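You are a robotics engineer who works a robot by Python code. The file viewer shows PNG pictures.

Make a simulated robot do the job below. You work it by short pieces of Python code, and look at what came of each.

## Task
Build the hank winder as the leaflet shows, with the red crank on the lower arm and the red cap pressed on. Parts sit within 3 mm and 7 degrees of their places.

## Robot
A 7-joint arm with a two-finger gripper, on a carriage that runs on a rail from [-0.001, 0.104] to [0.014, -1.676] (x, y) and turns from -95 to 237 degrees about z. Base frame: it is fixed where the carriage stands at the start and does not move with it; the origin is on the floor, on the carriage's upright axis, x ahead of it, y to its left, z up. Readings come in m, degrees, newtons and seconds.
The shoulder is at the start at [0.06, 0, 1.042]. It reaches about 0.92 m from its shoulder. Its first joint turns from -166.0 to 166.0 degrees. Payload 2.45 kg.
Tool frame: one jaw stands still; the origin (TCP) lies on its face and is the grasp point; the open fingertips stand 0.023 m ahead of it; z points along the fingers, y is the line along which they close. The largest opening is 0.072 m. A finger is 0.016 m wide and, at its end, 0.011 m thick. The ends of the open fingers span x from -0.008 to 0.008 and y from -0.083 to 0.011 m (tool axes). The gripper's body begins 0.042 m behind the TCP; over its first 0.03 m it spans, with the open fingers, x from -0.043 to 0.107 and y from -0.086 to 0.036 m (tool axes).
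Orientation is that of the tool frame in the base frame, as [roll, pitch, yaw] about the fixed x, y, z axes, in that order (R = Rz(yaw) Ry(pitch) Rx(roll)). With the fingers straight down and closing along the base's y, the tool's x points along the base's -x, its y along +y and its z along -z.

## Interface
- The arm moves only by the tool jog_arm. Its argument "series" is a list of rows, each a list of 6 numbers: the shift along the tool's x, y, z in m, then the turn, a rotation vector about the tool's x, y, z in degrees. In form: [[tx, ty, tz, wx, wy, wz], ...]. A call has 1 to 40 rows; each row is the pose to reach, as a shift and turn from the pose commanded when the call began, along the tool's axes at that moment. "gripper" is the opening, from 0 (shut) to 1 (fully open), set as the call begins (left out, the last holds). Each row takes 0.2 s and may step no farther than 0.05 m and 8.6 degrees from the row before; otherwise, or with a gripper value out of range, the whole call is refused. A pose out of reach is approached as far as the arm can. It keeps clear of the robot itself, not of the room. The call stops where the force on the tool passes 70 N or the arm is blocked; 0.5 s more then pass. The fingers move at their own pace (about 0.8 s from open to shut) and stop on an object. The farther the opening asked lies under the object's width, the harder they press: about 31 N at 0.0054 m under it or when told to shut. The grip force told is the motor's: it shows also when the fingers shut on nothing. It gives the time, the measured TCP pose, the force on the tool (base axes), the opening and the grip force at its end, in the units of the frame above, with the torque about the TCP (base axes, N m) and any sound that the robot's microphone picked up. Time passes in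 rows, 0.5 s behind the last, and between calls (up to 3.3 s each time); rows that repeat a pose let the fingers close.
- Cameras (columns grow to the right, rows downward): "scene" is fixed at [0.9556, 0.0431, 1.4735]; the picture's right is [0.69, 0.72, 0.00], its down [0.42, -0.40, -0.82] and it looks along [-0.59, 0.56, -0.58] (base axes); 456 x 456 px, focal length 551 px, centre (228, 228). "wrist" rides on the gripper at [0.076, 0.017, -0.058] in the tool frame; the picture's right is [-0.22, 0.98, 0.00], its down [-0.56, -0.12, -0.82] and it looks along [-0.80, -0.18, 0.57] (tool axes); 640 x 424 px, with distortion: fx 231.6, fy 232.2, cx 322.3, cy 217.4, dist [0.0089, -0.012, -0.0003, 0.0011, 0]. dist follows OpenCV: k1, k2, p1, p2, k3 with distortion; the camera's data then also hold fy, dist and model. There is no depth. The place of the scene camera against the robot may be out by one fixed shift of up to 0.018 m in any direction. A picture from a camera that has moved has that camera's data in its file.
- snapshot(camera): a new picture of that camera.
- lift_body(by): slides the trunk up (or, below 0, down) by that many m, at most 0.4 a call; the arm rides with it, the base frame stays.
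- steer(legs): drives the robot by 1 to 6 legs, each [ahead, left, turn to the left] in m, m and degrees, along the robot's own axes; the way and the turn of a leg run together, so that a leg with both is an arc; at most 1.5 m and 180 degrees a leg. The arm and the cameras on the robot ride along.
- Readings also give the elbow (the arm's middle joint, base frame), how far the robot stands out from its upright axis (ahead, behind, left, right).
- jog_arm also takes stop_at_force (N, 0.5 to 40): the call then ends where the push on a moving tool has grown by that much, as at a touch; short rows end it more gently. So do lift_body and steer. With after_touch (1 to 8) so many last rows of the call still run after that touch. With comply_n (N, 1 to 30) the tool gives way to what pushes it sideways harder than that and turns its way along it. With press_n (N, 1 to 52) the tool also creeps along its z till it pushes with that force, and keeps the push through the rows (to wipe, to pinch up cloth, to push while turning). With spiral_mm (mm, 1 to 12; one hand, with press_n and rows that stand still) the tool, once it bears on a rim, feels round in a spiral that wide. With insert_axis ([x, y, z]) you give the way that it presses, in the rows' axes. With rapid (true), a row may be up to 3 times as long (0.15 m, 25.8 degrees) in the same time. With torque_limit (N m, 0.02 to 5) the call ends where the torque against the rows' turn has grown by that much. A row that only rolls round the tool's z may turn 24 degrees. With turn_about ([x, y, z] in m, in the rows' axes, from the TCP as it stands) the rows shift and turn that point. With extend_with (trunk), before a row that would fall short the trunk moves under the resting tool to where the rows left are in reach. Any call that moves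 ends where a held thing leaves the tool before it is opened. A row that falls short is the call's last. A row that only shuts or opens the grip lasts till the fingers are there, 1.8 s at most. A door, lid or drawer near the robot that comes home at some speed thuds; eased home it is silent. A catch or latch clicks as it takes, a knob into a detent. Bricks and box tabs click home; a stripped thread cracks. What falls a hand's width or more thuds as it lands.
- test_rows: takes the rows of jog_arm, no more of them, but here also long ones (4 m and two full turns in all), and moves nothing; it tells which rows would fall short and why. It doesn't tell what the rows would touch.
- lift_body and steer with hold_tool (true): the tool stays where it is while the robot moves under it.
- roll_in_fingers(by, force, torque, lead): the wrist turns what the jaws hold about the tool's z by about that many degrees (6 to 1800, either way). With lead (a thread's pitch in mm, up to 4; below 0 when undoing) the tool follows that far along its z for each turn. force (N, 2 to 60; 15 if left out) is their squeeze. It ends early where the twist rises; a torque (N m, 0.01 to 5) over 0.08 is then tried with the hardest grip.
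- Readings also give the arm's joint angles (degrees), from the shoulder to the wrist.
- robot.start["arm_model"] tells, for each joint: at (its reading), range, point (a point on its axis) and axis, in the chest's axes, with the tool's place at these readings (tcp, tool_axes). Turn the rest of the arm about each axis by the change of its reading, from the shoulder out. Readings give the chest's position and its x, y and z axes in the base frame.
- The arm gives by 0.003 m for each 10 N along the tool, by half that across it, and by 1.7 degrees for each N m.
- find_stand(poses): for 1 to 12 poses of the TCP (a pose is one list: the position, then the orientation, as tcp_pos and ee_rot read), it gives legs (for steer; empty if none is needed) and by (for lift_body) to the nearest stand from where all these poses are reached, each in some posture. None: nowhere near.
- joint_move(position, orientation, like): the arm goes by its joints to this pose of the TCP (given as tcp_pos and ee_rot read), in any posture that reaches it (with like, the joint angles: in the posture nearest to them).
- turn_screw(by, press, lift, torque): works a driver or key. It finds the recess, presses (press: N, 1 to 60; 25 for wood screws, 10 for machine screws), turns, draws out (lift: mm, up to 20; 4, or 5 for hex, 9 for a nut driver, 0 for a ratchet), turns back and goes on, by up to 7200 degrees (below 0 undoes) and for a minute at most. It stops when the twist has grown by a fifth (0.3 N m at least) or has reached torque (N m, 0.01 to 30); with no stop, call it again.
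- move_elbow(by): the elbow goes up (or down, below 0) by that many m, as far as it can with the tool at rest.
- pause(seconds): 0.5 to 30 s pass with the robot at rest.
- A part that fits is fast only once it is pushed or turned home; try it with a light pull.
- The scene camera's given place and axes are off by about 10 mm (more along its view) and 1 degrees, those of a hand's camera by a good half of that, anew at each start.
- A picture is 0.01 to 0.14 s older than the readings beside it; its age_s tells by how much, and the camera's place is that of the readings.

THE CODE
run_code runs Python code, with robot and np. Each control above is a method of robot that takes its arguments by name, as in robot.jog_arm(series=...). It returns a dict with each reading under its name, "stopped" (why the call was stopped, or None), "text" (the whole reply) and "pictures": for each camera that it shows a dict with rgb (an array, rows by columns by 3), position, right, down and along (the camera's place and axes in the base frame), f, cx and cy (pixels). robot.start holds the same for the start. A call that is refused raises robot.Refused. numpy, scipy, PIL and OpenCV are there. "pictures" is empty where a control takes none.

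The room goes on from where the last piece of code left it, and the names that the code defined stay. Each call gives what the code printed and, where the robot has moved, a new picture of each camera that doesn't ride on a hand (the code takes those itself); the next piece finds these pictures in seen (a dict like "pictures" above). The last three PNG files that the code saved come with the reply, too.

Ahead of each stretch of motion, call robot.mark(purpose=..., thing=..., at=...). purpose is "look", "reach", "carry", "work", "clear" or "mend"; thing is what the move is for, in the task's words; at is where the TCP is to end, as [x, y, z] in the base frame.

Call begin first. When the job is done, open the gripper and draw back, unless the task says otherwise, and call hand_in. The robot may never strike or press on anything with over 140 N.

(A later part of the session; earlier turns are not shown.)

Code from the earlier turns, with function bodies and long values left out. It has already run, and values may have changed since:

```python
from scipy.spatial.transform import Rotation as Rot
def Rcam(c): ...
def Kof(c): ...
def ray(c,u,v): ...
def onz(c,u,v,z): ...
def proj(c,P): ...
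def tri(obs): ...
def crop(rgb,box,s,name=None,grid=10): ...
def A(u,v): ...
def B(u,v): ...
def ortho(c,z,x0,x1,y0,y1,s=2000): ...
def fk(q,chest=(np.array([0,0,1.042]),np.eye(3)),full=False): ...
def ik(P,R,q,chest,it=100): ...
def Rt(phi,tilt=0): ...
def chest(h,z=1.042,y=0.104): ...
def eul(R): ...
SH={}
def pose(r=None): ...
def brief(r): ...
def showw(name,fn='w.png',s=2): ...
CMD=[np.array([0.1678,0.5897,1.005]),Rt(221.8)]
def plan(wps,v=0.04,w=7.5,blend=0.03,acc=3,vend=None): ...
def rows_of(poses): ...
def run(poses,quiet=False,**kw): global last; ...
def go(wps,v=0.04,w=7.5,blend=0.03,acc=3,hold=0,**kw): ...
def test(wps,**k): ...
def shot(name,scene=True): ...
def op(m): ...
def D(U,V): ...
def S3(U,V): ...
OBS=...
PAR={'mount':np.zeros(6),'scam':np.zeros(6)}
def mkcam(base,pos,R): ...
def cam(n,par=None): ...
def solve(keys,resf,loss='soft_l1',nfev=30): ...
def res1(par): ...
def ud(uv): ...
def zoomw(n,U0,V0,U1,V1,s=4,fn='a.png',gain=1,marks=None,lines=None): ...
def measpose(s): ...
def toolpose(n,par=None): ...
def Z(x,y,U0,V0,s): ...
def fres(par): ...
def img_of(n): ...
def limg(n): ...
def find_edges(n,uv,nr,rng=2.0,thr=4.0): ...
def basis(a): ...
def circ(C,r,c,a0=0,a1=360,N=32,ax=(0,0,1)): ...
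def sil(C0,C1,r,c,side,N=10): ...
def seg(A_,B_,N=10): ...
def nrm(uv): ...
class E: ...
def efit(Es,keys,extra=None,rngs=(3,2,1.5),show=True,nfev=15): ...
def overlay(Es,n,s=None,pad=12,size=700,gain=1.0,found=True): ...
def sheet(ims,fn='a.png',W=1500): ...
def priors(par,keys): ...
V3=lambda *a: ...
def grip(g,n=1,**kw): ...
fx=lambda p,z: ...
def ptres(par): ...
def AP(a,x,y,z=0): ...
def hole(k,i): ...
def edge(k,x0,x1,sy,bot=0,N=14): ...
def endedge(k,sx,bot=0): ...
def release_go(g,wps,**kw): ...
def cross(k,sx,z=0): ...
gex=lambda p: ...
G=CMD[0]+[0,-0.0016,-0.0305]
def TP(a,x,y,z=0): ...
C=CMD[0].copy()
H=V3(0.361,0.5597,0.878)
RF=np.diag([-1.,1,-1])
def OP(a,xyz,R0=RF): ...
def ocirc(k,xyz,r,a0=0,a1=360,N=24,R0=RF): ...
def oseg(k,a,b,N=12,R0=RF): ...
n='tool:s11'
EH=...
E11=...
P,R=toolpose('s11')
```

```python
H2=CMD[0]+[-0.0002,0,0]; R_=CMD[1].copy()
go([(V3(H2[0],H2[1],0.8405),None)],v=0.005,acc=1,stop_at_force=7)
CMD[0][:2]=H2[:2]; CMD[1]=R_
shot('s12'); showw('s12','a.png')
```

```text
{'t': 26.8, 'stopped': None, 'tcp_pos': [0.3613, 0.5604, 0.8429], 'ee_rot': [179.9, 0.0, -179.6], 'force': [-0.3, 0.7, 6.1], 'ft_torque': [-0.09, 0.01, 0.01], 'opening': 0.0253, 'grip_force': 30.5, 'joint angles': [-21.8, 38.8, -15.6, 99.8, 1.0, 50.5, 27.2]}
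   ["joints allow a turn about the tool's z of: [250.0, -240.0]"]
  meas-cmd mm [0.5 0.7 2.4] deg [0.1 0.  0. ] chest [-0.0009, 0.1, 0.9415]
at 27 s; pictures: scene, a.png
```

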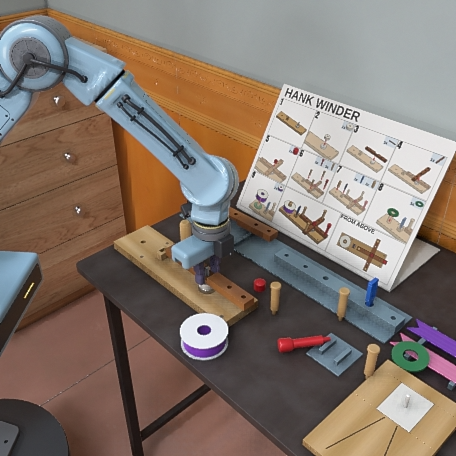

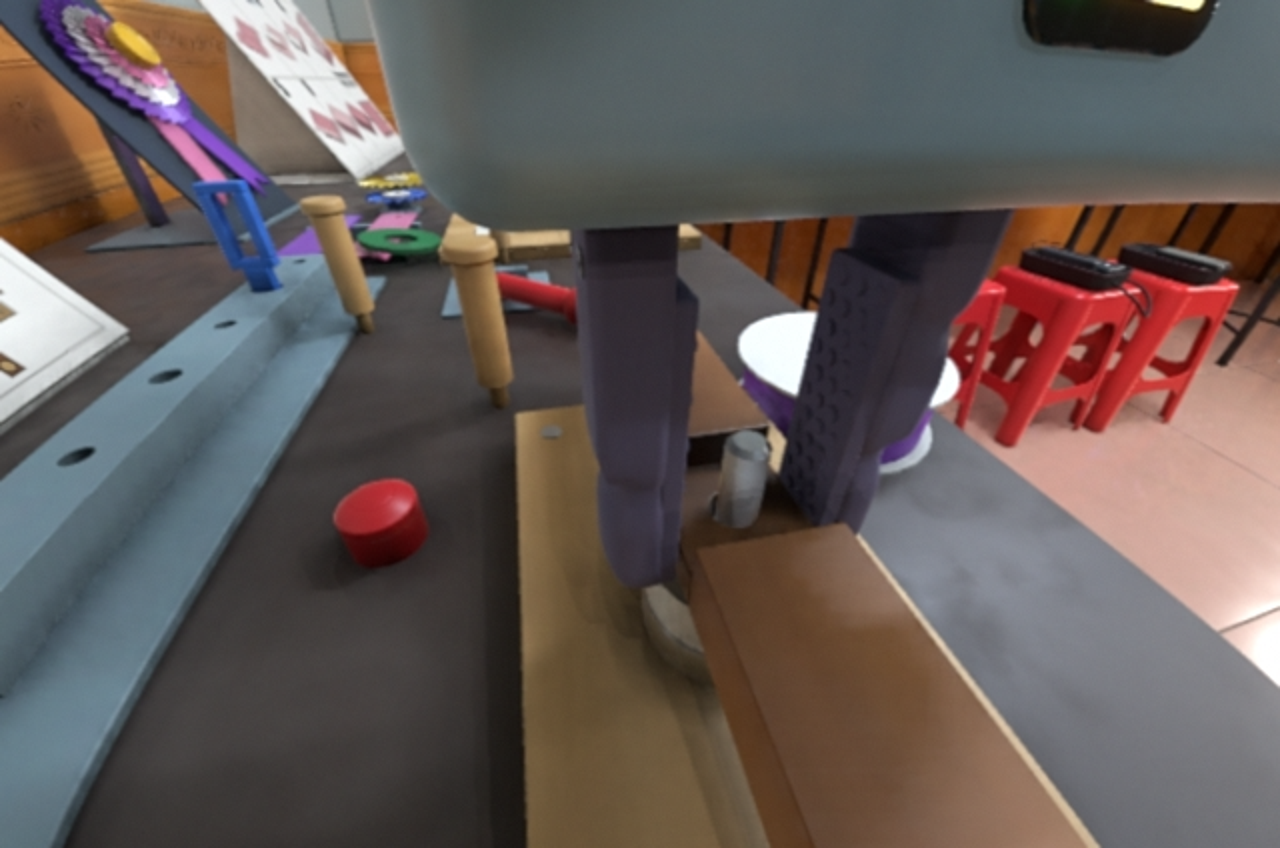

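```python
print('leaflet tl',tri([(cam('s1'),*D(99,329)),(cam('scene'),*S3(852,252))]))
yaw=np.degrees(PAR['ua'][3]); R=Rt(180+yaw)
G=AP(PAR['ua'],0.028,0.013+0.0012); G[2]=0.8135; G[1]-=0.0006
robot.mark(purpose='reach',thing='upper arm',at=list(G))
C=CMD[0].copy()
release_go(op(0.04),[(C+[0,0.003,0.01],None),(C+[0,0.004,0.05],None),(G+[0,0,0.07],R),(G+[0,0,0.028],R)],blend=0.02)
shot('s13'); showw('s13','a.png')
PAR['d_s13']=np.zeros(6)
E13=[E('s13',hole('ua',i)) for i in (2,)]+[E('s13',edge('ua',-0.012,0.02,sy)) for sy in (1,-1)]+[E('s13',cross('ua',1),rng=1.5)][:0]
OBS['s13']={}
efit(E13,['d_s13'],rngs=(5,3)); del OBS['s13']
P,R=toolpose('s13'); print('cmd',CMD[0],'est',P,'centre in tool',R.T@(PAR['ua'][:3]-P))
sheet([overlay(E13,'s13',size=600)],'b.png')
```

```text
leaflet tl (array([0.1744, 0.9491, 1.0425]), [0.0007, 0.0007])
{'t': 30.3, 'stopped': None, 'tcp_pos': [0.2519, 0.7667, 0.8419], 'ee_rot': [179.9, 0.1, -176.9], 'force': [-1.2, -0.7, -0.1], 'ft_torque': [-0.02, -0.01, -0.03], 'opening': 0.0403, 'grip_force': 0.0, 'joint angles': [-36.7, 56.0, -14.8, 62.8, -6.9, 73.9, 40.1]}
   ["joints allow a turn about the tool's z of: [200.0, -240.0]"]
  meas-cmd mm [-1.   0.6  0.4] deg [ 0.11 -0.09 -0.2 ] chest [-0.0009, 0.1, 0.9414]
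px rms {'s13': 0.97}
d_s13 [ 0.03  0.84  0.25 -0.31  0.05 -1.18] +- [0.18 0.15 0.3  2.1  2.04 2.25]
cmd [0.2529 0.7661 0.8415] est [0.2521 0.7673 0.8421] centre in tool [ 0.0272 -0.0151  0.0357]
at 30 s; pictures: scene, a.png, b.png
```

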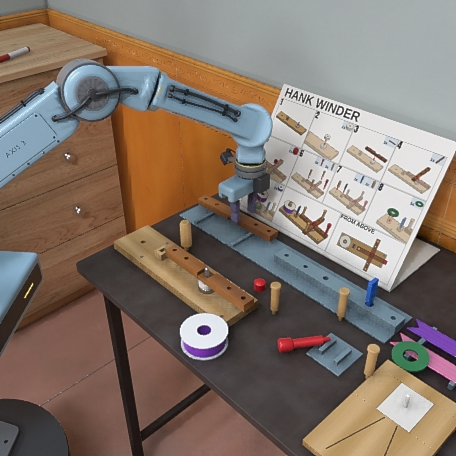

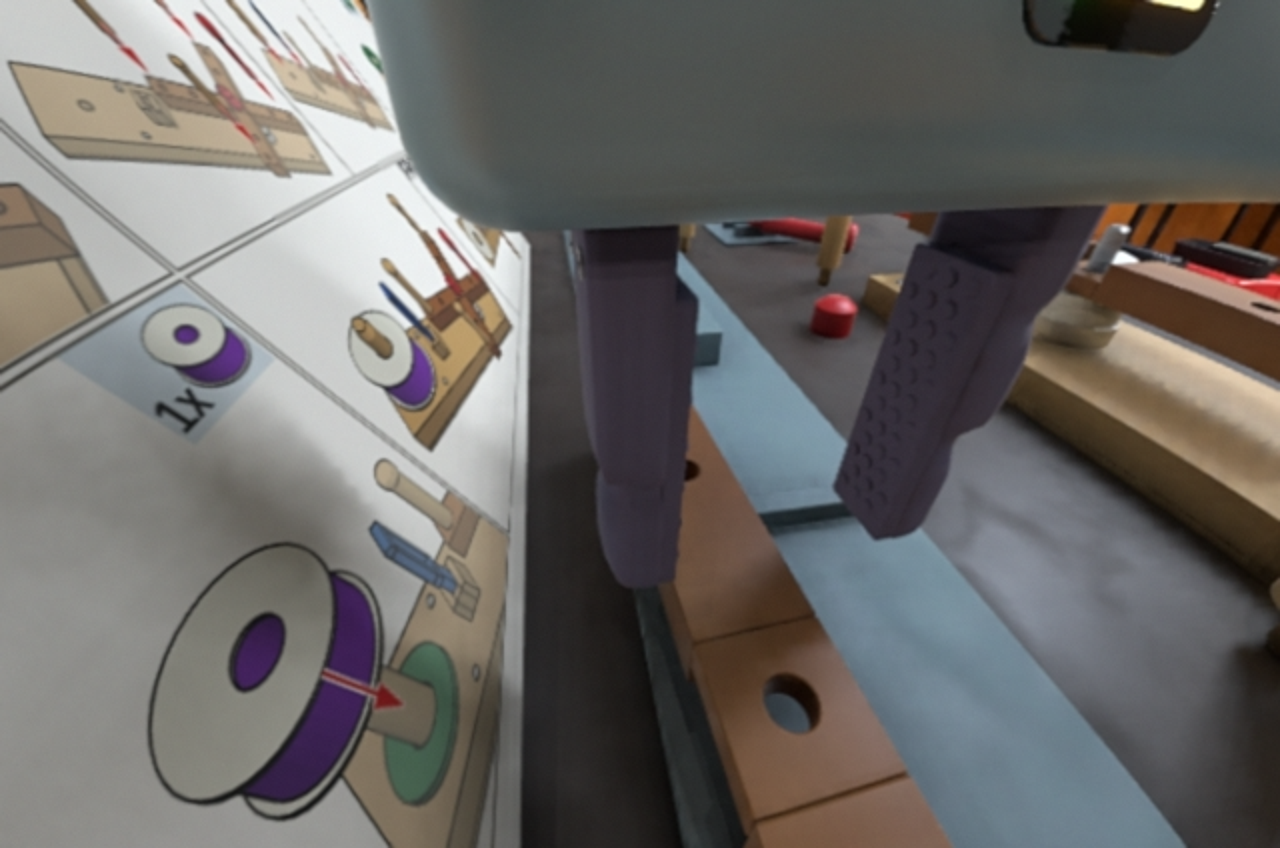

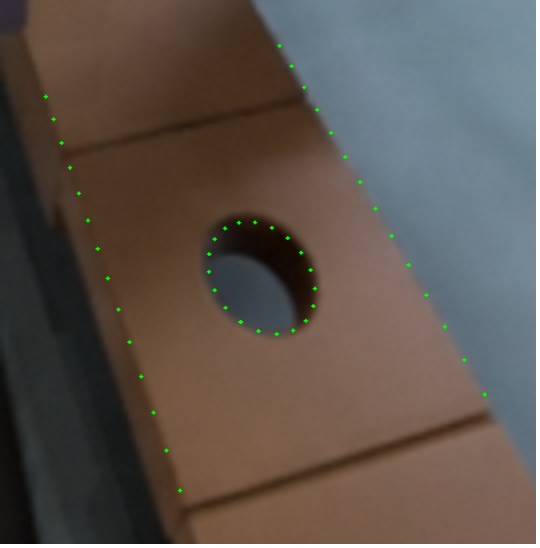

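```python
G=CMD[0]+[0,-0.001,-0.028]
go([(G+[0,0,0.018],None),(G,None)],v=0.015,blend=0.005,acc=2)
grip(0.0,2); shot('s14')
PAR['la2']=V3(0.3613,0.5467,0.835,0.007)
EL2=[E('scene:s13',hole('la2',i),rng=1.5) for i in (0,1,3,4)]+[E('scene:s13',edge('la2',0.02,0.1,1)),E('scene:s13',edge('la2',-0.1,-0.02,1)),E('scene:s13',edge('la2',-0.1,-0.02,-1,1))]
efit(EL2,['la2'],extra=lambda p:(p['la2'][:3]-V3(0.3613,0.5467,0.835))/0.0007)
PAR['hu']=V3(0.0272,-0.0128,0.0077,0,0,0); PAR['rc']=V3(0.0047)
def EHU(n): return [E(n,lambda p,c:ocirc('hu',(0,0,0),p['rc'][0])(p,c),thr=2),E(n,oseg('hu',(-0.012,-0.013,0),(0.015,-0.013,0))),E(n,oseg('hu',(0.04,-0.013,0),(0.08,-0.013,0))),E(n,oseg('hu',(-0.012,0.013,0),(0.015,0.013,0)),thr=2)]
EH=EHU('tool:s14')
efit(EH,['hu','rc'],extra=lambda p:np.r_[p['hu'][3:]/0.005,(p['hu'][2]-0.0077)/0.0007],rngs=(4,2))
sheet([overlay(EH,'tool:s14',size=700,gain=1.8),overlay(EL2,'scene:s13',size=700)])
```

```text
{'t': 31.4, 'stopped': None, 'tcp_pos': [0.2527, 0.7643, 0.815], 'ee_rot': [179.9, 0.1, -176.9], 'force': [-0.5, -0.3, 0.0], 'ft_torque': [-0.01, -0.02, 0.02], 'opening': 0.0403, 'grip_force': 0.1, 'joint angles': [-36.5, 57.7, -14.3, 64.3, -5.3, 69.9, 41.0]}
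   ["joints allow a turn about the tool's z of: [200.0, -240.0]"]
  meas-cmd mm [-0.2 -0.8  1.5] deg [ 0.11 -0.09 -0.2 ] chest [-0.0009, 0.0998, 0.9413]
{'t': 32.4, 'stopped': None, 'tcp_pos': [0.2525, 0.7658, 0.8137], 'ee_rot': [179.9, 0.1, -176.9], 'force': [-0.5, -0.2, 0.0], 'ft_torque': [0.0, 0.02, 0.03], 'opening': 0.0248, 'grip_force': 30.6, 'joint angles': [-36.5, 57.8, -14.3, 64.2, -5.3, 69.9, 41.0]}
   ['mean force: [0.19, 0.14, -0.04]', "joints allow a turn about the tool's z of: [200.0, -240.0]"]
  meas-cmd mm [-0.4  0.7  0.2] deg [ 0.11 -0.09 -0.2 ] chest [-0.0008, 0.1001, 0.9414]
px rms {'scene:s13': 0.44}
la2 [361.95 547.09 834.89   8.04] +- [0.59 0.45 0.54 3.2 ]
px rms {'tool:s14': 0.48}
hu [ 28.07 -13.11   7.15   0.59  -1.97  -1.69] +- [0.13 0.13 0.23 4.86 4.27 3.4 ]
rc [4.87] +- [0.05]
at 32 s; pictures: scene, a.png
```

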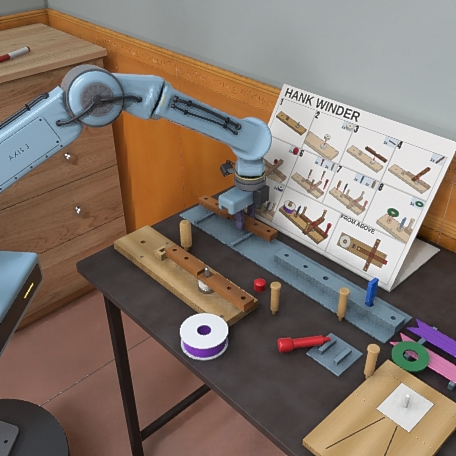

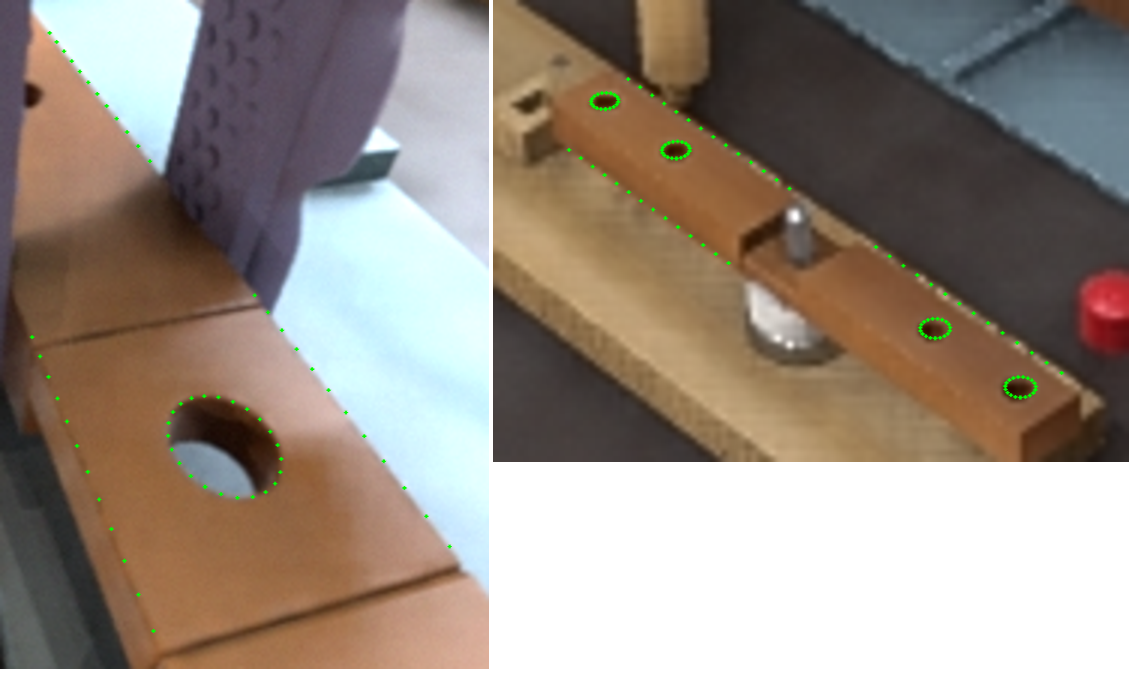

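```python
PIN=V3(0.3612,0.5467,0)
R=Rt(270.45); H=PIN-R@V3(0.028,-0.0128,0); H[2]=0.877
robot.mark(purpose='carry',thing='upper arm',at=[H[0],H[1],0.842])
C=CMD[0].copy()
go([(C+[0,-0.003,0.085],None),(H+[0,0,0.02],R),(H,R)],blend=0.025,v=0.035)
shot('s15'); showw('s15','a.png')
```

```text
{'t': 36.2, 'stopped': None, 'tcp_pos': [0.3482, 0.5746, 0.8767], 'ee_rot': [179.9, 0.1, -89.8], 'force': [-0.6, 0.2, -0.9], 'ft_torque': [0.05, 0.01, 0.02], 'opening': 0.0248, 'grip_force': 30.7, 'joint angles': [-8.4, 35.5, 7.0, 97.6, -19.9, 55.0, -45.4]}
   ["joints allow a turn about the tool's z of: [330.0, -150.0]"]
  meas-cmd mm [ 0.   0.  -0.3] deg [ 0.1   0.1  -0.25] chest [-0.0009, 0.1, 0.9414]
at 36 s; pictures: scene, a.png
```

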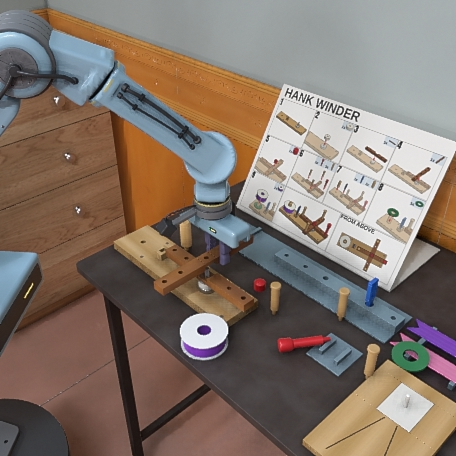

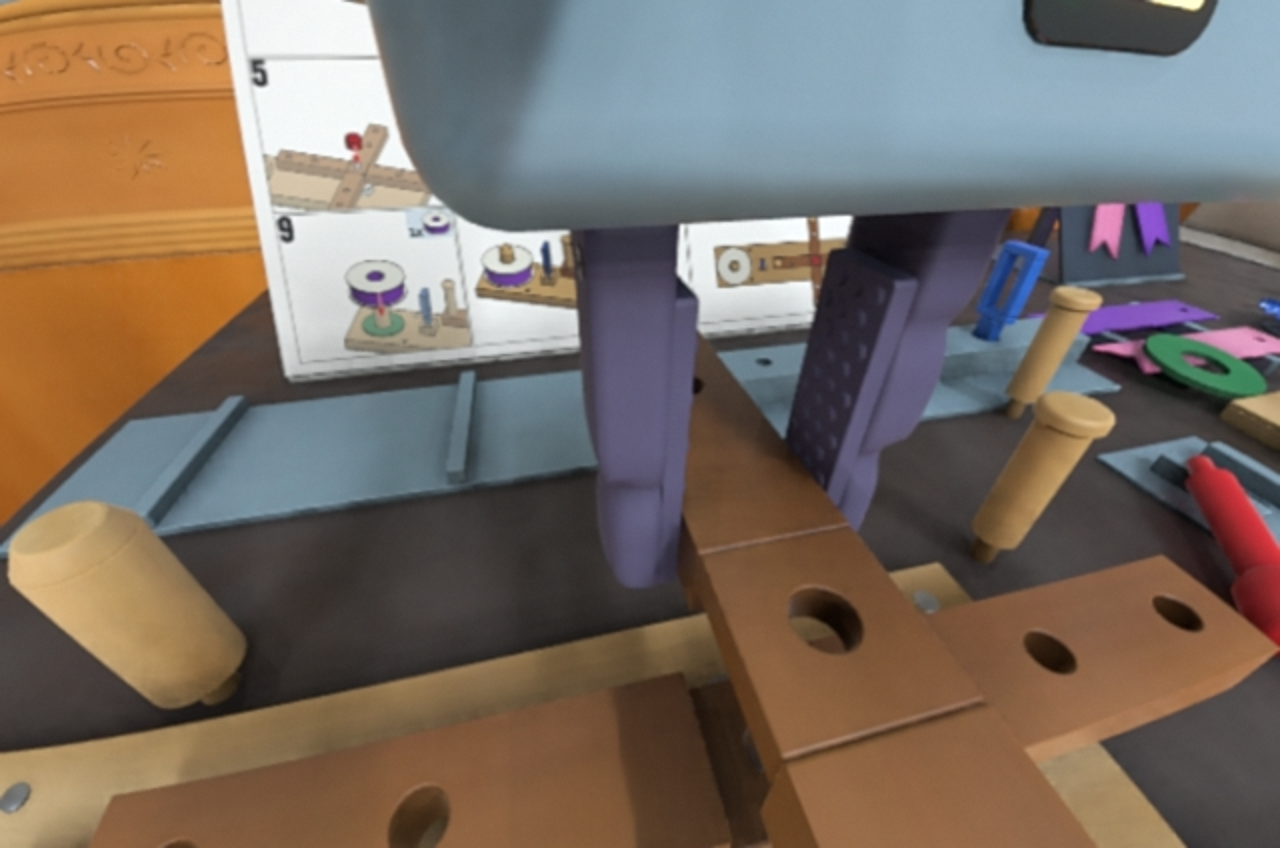

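```python
PAR['d_s15']=np.zeros(6)
OBS['s15']=dict(SCa=D(14,798),SCb=D(925,602),bc=D(938,562),p1t=D(1076,410),p2t=D(1077,295),R2=D(764,362),lbl=D(288,380),b2a=D(1225,403))
E15=[E('s15',hole('la2',i)) for i in (1,3,4)]+[E('s15',edge('la2',-0.1,-0.02,1)),E('s15',edge('la2',0.05,0.1,1)),E('s15',edge('la2',0.05,0.1,-1),rng=2),E('s15',endedge('la2',1)),E('s15',cross('la2',-1))]
efit(E15+EL2,['la2','d_s15'],extra=lambda p:np.r_[ptres(p),(p['la2'][:3]-V3(0.3613,0.5467,0.835))/0.0007],rngs=(5,3,2))
EH=EHU('tool:s15')
efit(EH,['hu'],extra=lambda p:np.r_[p['hu'][3:]/0.005,(p['hu'][2]-0.0075)/0.0005],rngs=(3,2))
P,R=toolpose('s15'); print('hole',P+R@OP(PAR['hu'],(0,0,-0.008)),'lower',PAR['la2'],'est-cmd',P-CMD[0])
Ro=R@Rot.from_rotvec(PAR['hu'][3:]).as_matrix()@RF; print('held yaw',np.degrees(np.arctan2(Ro[1,0],Ro[0,0])),'lower yaw',np.degrees(PAR['la2'][3]),Ro[:,2])
sheet([overlay(E15,'s15',size=1400)])
```

```text
px rms {'s15': 0.55, 'scene:s13': 0.41}
la2 [361.65 546.69 834.82   3.66] +- [0.24 0.15 0.2  1.25]
d_s15 [ 0.85  0.03 -0.43  1.37  0.47  0.93] +- [0.24 0.17 0.19 1.89 0.98 1.13]
px rms {'tool:s15': 0.36}
hu [ 28.23 -13.     7.14   3.03   0.04   1.64] +- [0.13 0.12 0.24 5.82 3.97 3.14]
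hole [0.3618 0.5465 0.861 ] lower [0.3616 0.5467 0.8348 0.0037] est-cmd [ 0.0005  0.     -0.0008]
held yaw 90.21920452695593 lower yaw 0.20976278769522738 [-0.0008 -0.0032  1.    ]
at 36 s; pictures: a.png
```

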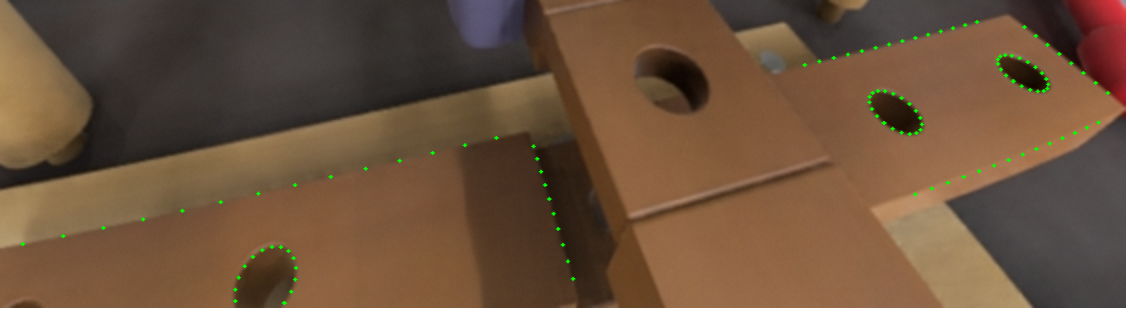

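```python
def down(z,dxy=(0,0),f=6,v=0.005,**kw):
    H2=CMD[0]+[dxy[0],dxy[1],0]; R_=CMD[1].copy()
    wps=[(V3(H2[0],H2[1],z),None)]
    if np.hypot(*dxy)>0: wps=[(V3(H2[0],H2[1],H2[2]-0.003),None)]+wps
    r=go(wps,v=v,blend=0.001,acc=1,stop_at_force=f,**kw)
    CMD[0][:2]=H2[:2]; CMD[1]=R_
    return r
down(0.8415,(-0.0002,0.0002),f=6)
shot('s16'); showw('s16','a.png')
```

```text
RESYNC
{'t': 38.1, 'stopped': "stopped in row 7: the force on the tool changed by as much as was asked; the commanded pose now lies on the row's line, as far along as the tool got", 'tcp_pos': [0.3476, 0.5756, 0.8577], 'ee_rot': [179.9, 0.0, -89.8], 'force': [0.0, 0.5, 1.9], 'ft_torque': [0.0, 0.04, 0.01], 'opening': 0.0248, 'grip_force': 30.6, 'joint angles': [-8.6, 37.2, 6.8, 98.3, -19.4, 52.1, -44.1]}
   ["joints allow a turn about the tool's z of: [330.0, -150.0]", "stopped in row 7: the force on the tool changed by as much as was asked; the commanded pose now lies on the row's line, as far along as the tool got"]
  meas-cmd mm [0. 0. 0.] deg [0. 0. 0.] chest [-0.0009, 0.1, 0.9413]
at 38 s; pictures: scene, a.png
```

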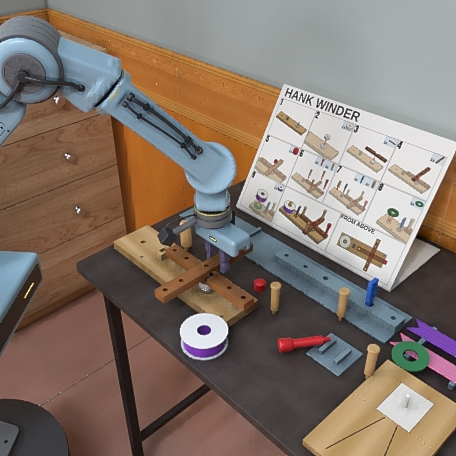

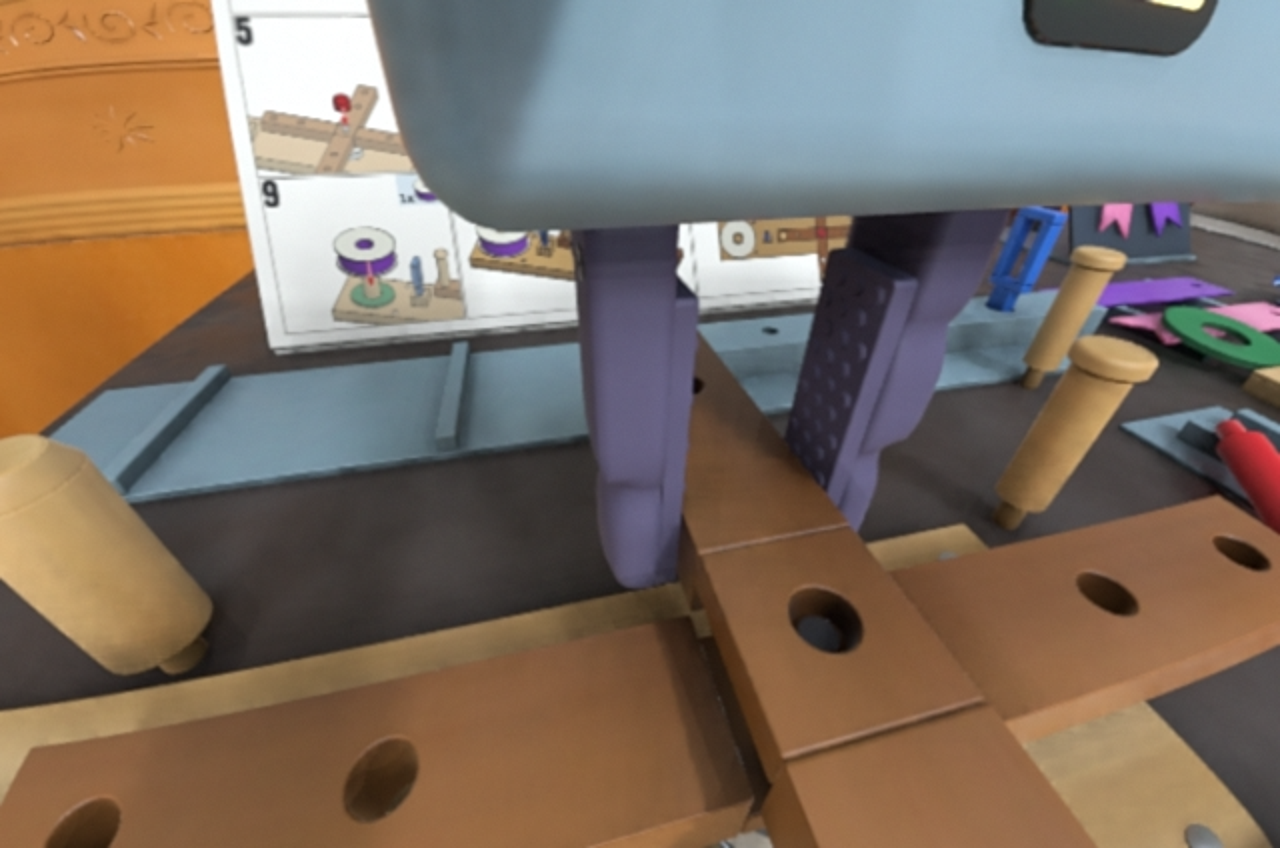

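```python
for n in ['s8','s12','s16']: PAR['d_'+n]=np.zeros(6)
PAR['pt']=V3(0.3613,0.5467,0.846,0.0031)
EP=[]
for n in ['s8','s12']:
    EP+=[E(n,lambda p,c:circ(p['pt'][:3],p['pt'][3],c,120,240,14))]+[E(n,lambda p,c,s=s:sil(V3(*p['pt'][:2],0.832),V3(*p['pt'][:2],0.843),0.004,c,s),rng=3) for s in (1,-1)]
efit(EP,['pt'],extra=lambda p:np.r_[(p['pt'][3]-0.0031)/0.0003,(p['pt'][:2]-[0.3613,0.5467])/0.0005],rngs=(4,3,2))
PAR['la3']=PAR['la2'].copy()
OBS['s16']=dict(SCc=D(1203,838),bc=D(964,523),p1t=D(1116,353),p2t=D(1100,255),R2=D(770,330),lbl=D(273,354))
E16=[E('s16',hole('la3',i)) for i in (1,3,4)]+[E('s16',edge('la3',-0.1,-0.02,1)),E('s16',edge('la3',0.04,0.1,1)),E('s16',edge('la3',0.04,0.09,-1),rng=2),E('s16',cross('la3',-1))]
efit(E16,['la3','d_s16'],extra=lambda p:np.r_[ptres(p),(p['la3'][:3]-PAR['la2'][:3])/0.0007],rngs=(5,3,2))
EH=EHU('tool:s16')
efit(EH,['hu'],extra=lambda p:np.r_[p['hu'][3:]/0.005,(p['hu'][2]-0.0075)/0.0005],rngs=(3,2))
P,R=toolpose('s16'); print('hole',P+R@OP(PAR['hu'],(0,0,-0.008)),'lower',PAR['la3'],'est-cmd',P-CMD[0])
Ro=R@Rot.from_rotvec(PAR['hu'][3:]).as_matrix()@RF; print('held yaw',np.degrees(np.arctan2(Ro[1,0],Ro[0,0])),'lower yaw',np.degrees(PAR['la3'][3]),Ro[:,2])
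zoomw('s16',640,520,1040,848,3,'a.png',2.0)
sheet([overlay(EP,n,size=400,gain=1.5) for n in ['s8','s12']]+[overlay(E16,'s16',size=1400)],'b.png')
```

```text
px rms {'s12': 0.96, 's8': 0.25}
pt [361.17 546.71 846.3    3.01] +- [0.32 0.2  0.29 0.27]
px rms {'s16': 0.46}
la3 [360.48 546.2  835.49   2.93] +- [0.33 0.24 0.26 1.58]
d_s16 [-0.24 -1.17 -0.01  0.83  4.91 -0.73] +- [0.32 0.25 0.26 1.8  1.06 1.39]
px rms {'tool:s16': 0.31}
hu [ 28.24 -12.97   7.03   2.89   2.22   0.88] +- [0.12 0.12 0.23 5.73 4.19 3.24]
hole [0.3605 0.5462 0.8422] lower [0.3605 0.5462 0.8355 0.0029] est-cmd [-0.0004 -0.0004 -0.0003]
held yaw 90.09763042973799 lower yaw 0.1680712765283299 [ 0.0033 -0.0008  1.    ]
at 38 s; pictures: a.png, b.png
```

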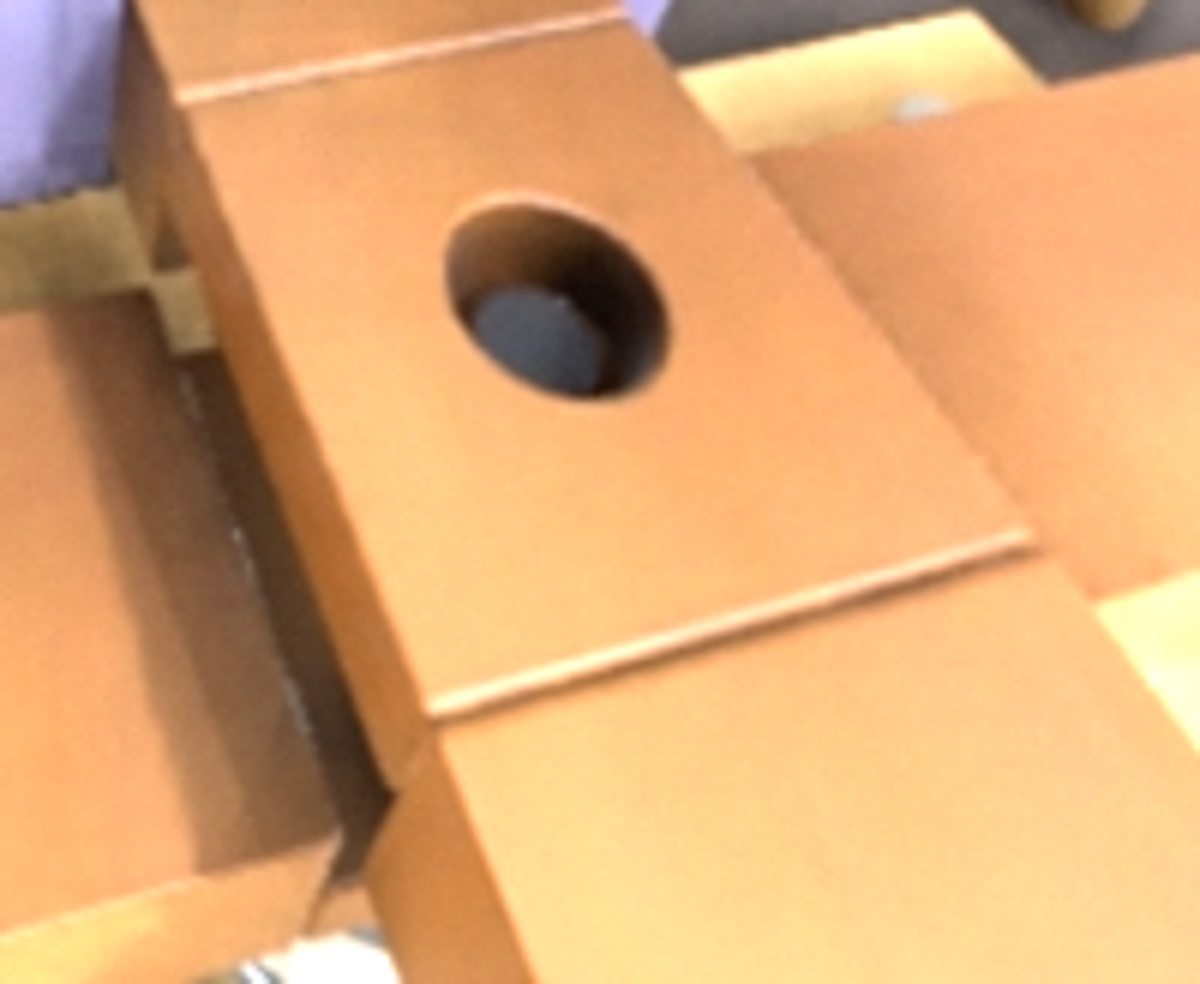

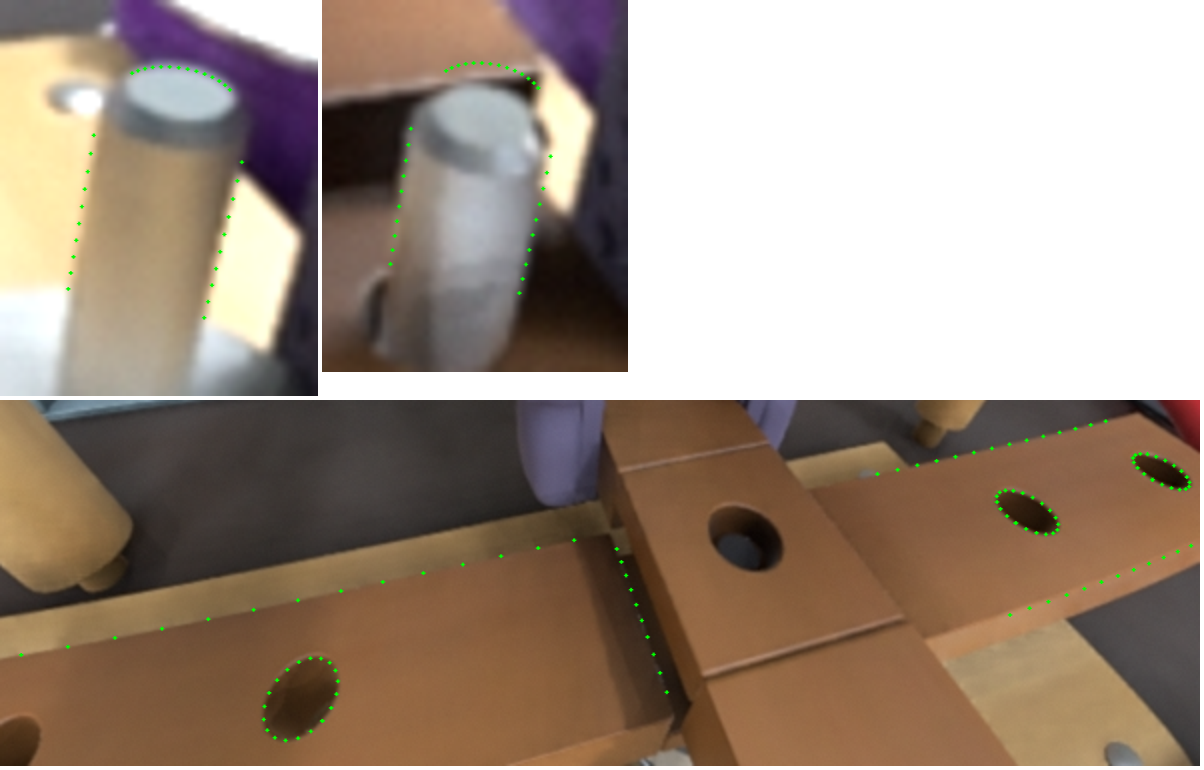

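```python
T=[]
for i in range(3):
    r=robot.pause(seconds=0.5); T.append(r['force']+r['ft_torque']); 
print(r['text']); print(np.array(T))
pts=[]
for sx in (-1,1):
    for z in (0,-0.008,-0.016):
        pts.append(proj(cam('tool:s16'),OP(PAR['hu'],(sx*0.0135,0.013,z)))[0])
for sy in (-1,1):
    for z in (0,-0.008):
        pts.append(proj(cam('s16'),AP(PAR['la3'],-0.0135,sy*0.013,z))[0])
pts+=list(proj(cam('s16'),circ(V3(0.3605,0.5462,0.846),0.003,cam('s16'),N=12)))
zoomw('s16',660,560,900,848,4,'a.png',2.2,marks=np.array(pts))
crop(SH['s16']['s']['rgb'],(150,235,260,320),10,'b.png')
```

```text
t: 39.6
tcp_pos: [0.3478, 0.5757, 0.8577]
ee_rot: [179.9, 0.1, -89.8]
force: [0.0, 0.6, -0.5]
mean force: [-0.35, 0.66, -0.54]
ft_torque: [0.04, -0.01, 0.0]
opening: 0.0248
grip_force: 30.6
joint angles: [-8.4, 37.2, 6.8, 98.4, -19.4, 52.0, -44.2]
elbow: [0.2157, 0.3578, 1.2399]
trunk travel left (down, up): [-0.425, 0.165]
robot x, y, heading: [0.0036, 0.1024, 42.1]
stands out: [0.649, 1.403, 0.289, 1.573]
chest position: [-0.0008, 0.1001, 0.9414]
chest axes: [[0.7455, 0.6665, 0.0], [-0.6665, 0.7455, -0.0001], [0.0, 0.0001, 1.0]]
[[ 0.1   0.2   0.4   0.04  0.   -0.01]
 [-1.4   0.3   0.1   0.01  0.02  0.  ]
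 [ 0.    0.6  -0.5   0.04 -0.01  0.  ]]
at 40 s; pictures: scene, a.png, b.png
```

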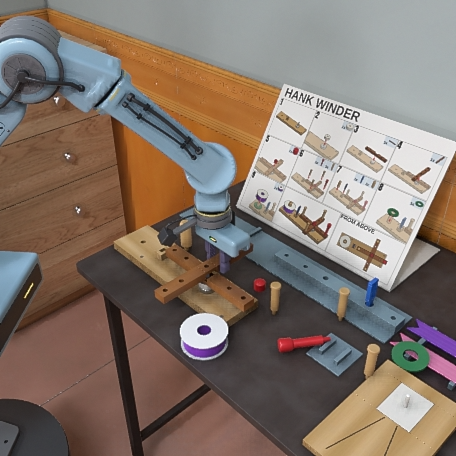

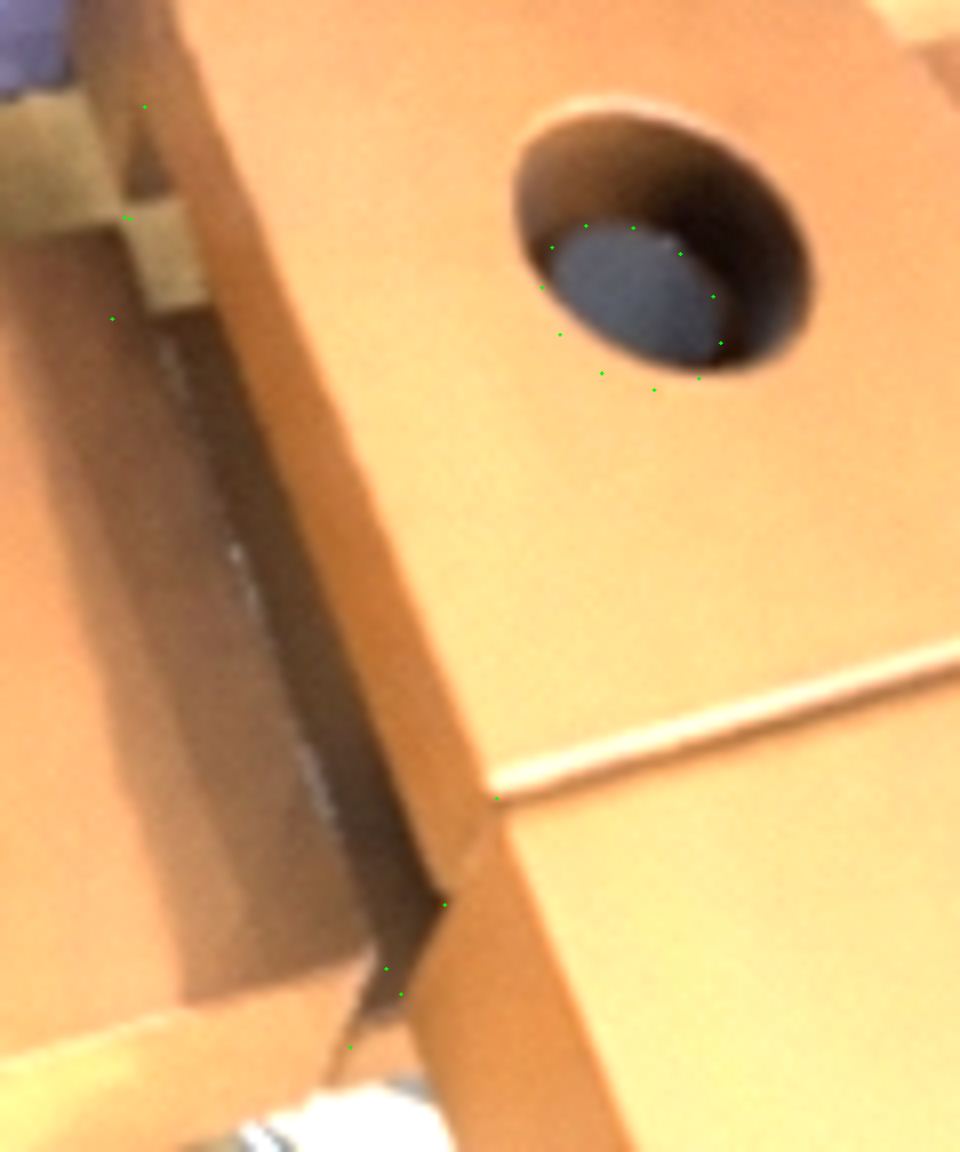

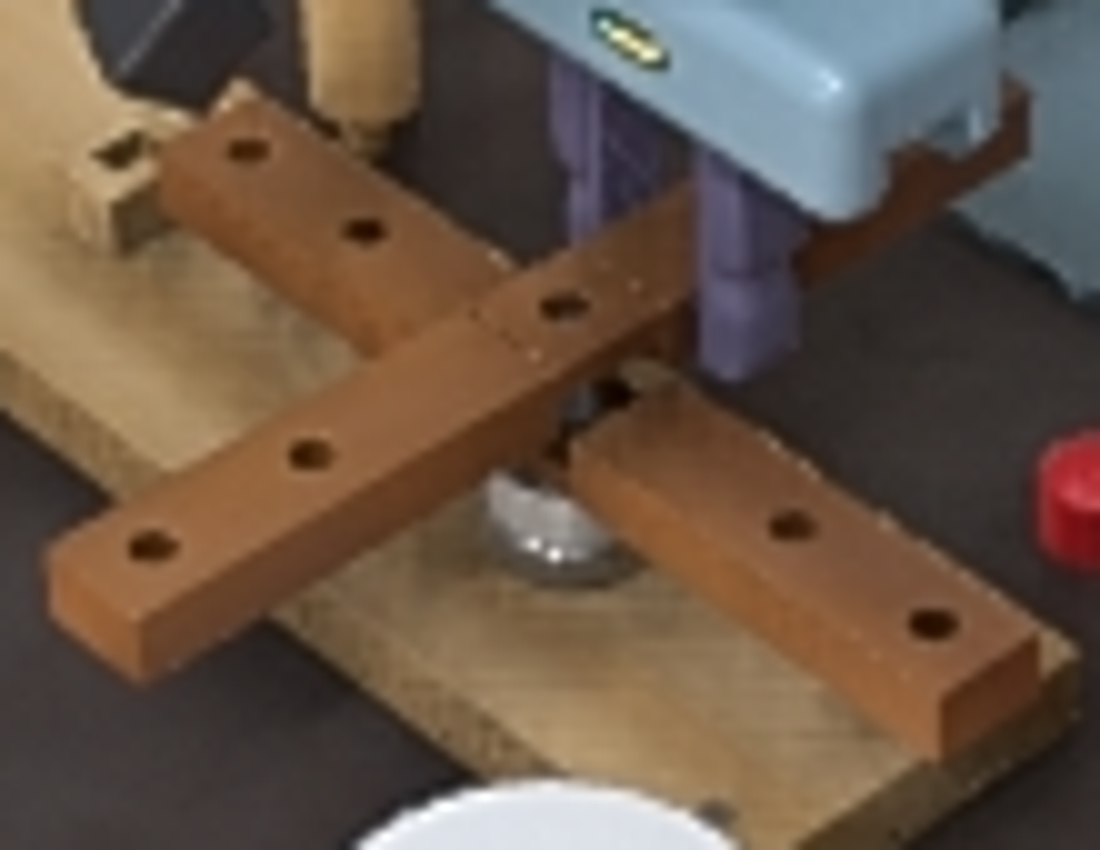

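```python
H2=CMD[0]+[-0.0004,0,0]; R_=CMD[1].copy()
go([(V3(H2[0],H2[1],0.8565),None),(V3(H2[0],H2[1],0.8415),None)],v=0.002,blend=0.0005,acc=1,stop_at_force=8)
CMD[0][:2]=H2[:2]; CMD[1]=R_
shot('s17'); showw('s17','a.png')
```

```text
RESYNC
{'t': 41.7, 'stopped': "stopped in row 8: the force on the tool changed by as much as was asked; the commanded pose now lies on the row's line, as far along as the tool got", 'tcp_pos': [0.3485, 0.5749, 0.849], 'ee_rot': [179.9, 0.1, -89.8], 'force': [-0.2, -0.3, -0.3], 'ft_torque': [0.03, 0.02, -0.01], 'opening': 0.0248, 'grip_force': 30.5, 'joint angles': [-8.5, 38.0, 6.8, 98.7, -19.2, 50.8, -43.6]}
   ["joints allow a turn about the tool's z of: [330.0, -150.0]", "stopped in row 8: the force on the tool changed by as much as was asked; the commanded pose now lies on the row's line, as far along as the tool got"]
  meas-cmd mm [0. 0. 0.] deg [0. 0. 0.] chest [-0.0008, 0.1001, 0.9413]
at 42 s; pictures: scene, a.png
```

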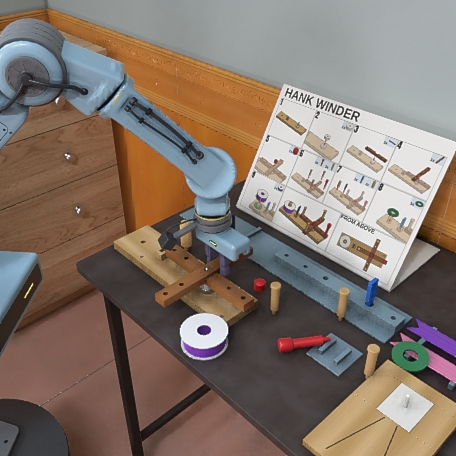

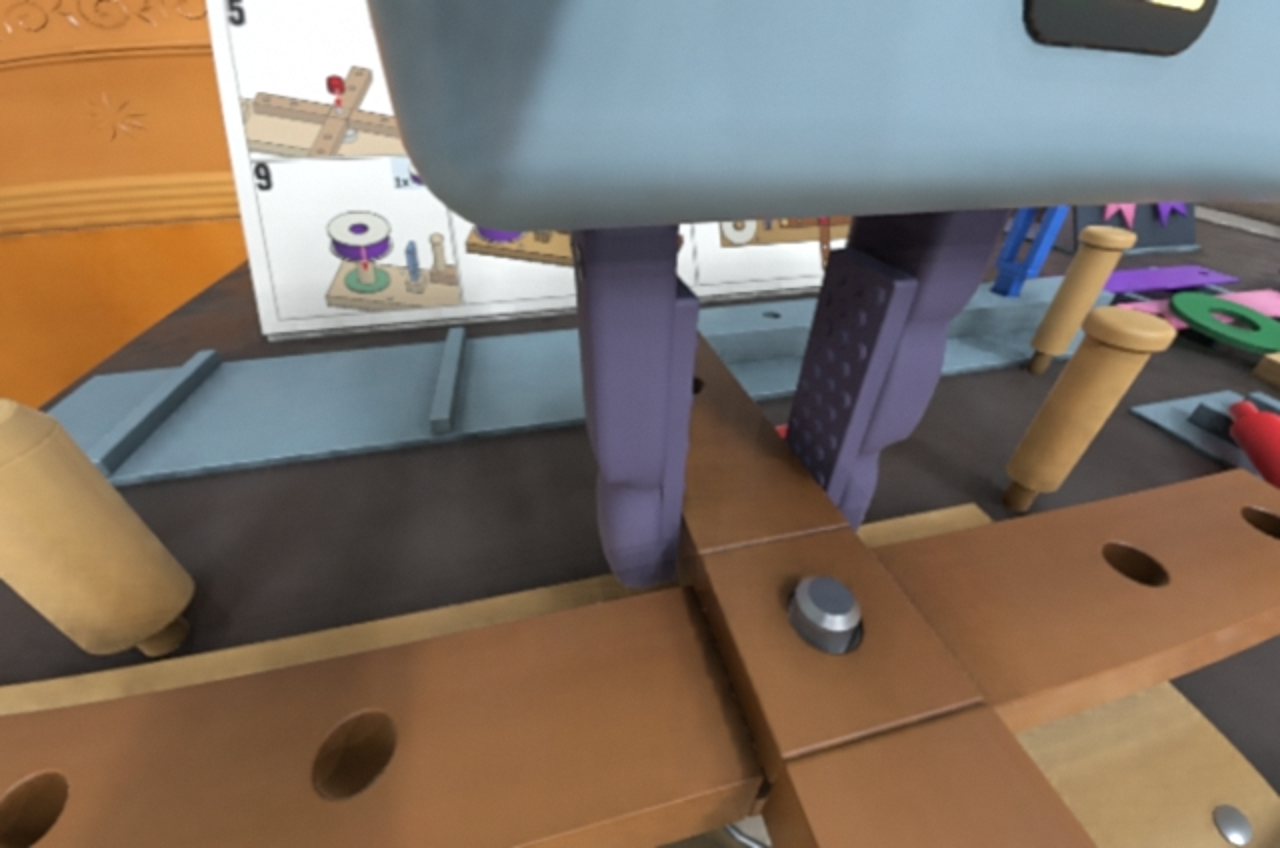

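```python
n='tool:s17'
P,R=toolpose('s17')
PAR['tl']=np.r_[R.T@(V3(0.3612,0.5466,0.835)-P),0,0,-np.pi/2]
print(PAR['tl'])
EE=[E(n,ocirc('tl',(x,0,0),0.0044)) for x in (-0.06,0.06)]+[E(n,oseg('tl',(-0.1,0.013,0),(-0.02,0.013,0))),E(n,oseg('tl',(0.03,0.013,0),(0.1,0.013,0))),E(n,oseg('tl',(0.04,-0.013,0),(0.08,-0.013,0)),rng=2),E(n,oseg('tl',(-0.03,-0.013,0),(-0.016,-0.013,0)),rng=2)]
print(proj(cam(n),OP(PAR['tl'],(-0.06,0,0))),D(354,754))
efit(EE,['tl'],extra=lambda p:p['tl'][3:5]/0.01,rngs=(5,3,2))
EH=[e for e in EHU(n)][1:]+[E(n,lambda p,c:ocirc('hu',(0,0,0),p['rc'][0],-30,80)(p,c),thr=2,rng=1.5)]
PAR['tp']=V3(0.028,-0.013,0.003,0.003)
EPp=[E(n,lambda p,c:circ(p['tp'][:3],p['tp'][3],c,0,360,20),rng=2)]
efit(EPp,['tp'],extra=lambda p:(p['tp'][2]-(PAR['tl'][2]-0.011))/0.0004)
print('hu',PAR['hu'])
zoomw('s17',660,500,1040,848,3,'a.png',1.8,marks=np.vstack([proj(cam(n),e.f(PAR,cam(n))) for e in EE+EPp]+[proj(cam(n),oseg('tl',(s*0.0135,-0.013,0),(s*0.0135,0.013,0))(PAR,None)) for s in (-1,1)]))
```

```text
[ 0.0282 -0.0129  0.0133  0.      0.     -1.5708]
[[ 72.5357 141.3881]] (462.25, 46.25)
px rms {'tool:s17': 0.54}
tl [   28.42   -13.      12.74   -23.07    12.36 -1577.85] +- [0.07 0.14 0.14 7.08 4.42 1.74]
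px rms {'tool:s17': 0.15}
tp [ 28.15 -12.41   1.74   2.76] +- [0.22 0.25 0.4  0.05]
hu [ 0.0282 -0.013   0.007   0.0029  0.0022  0.0009]
at 42 s; pictures: a.png
```

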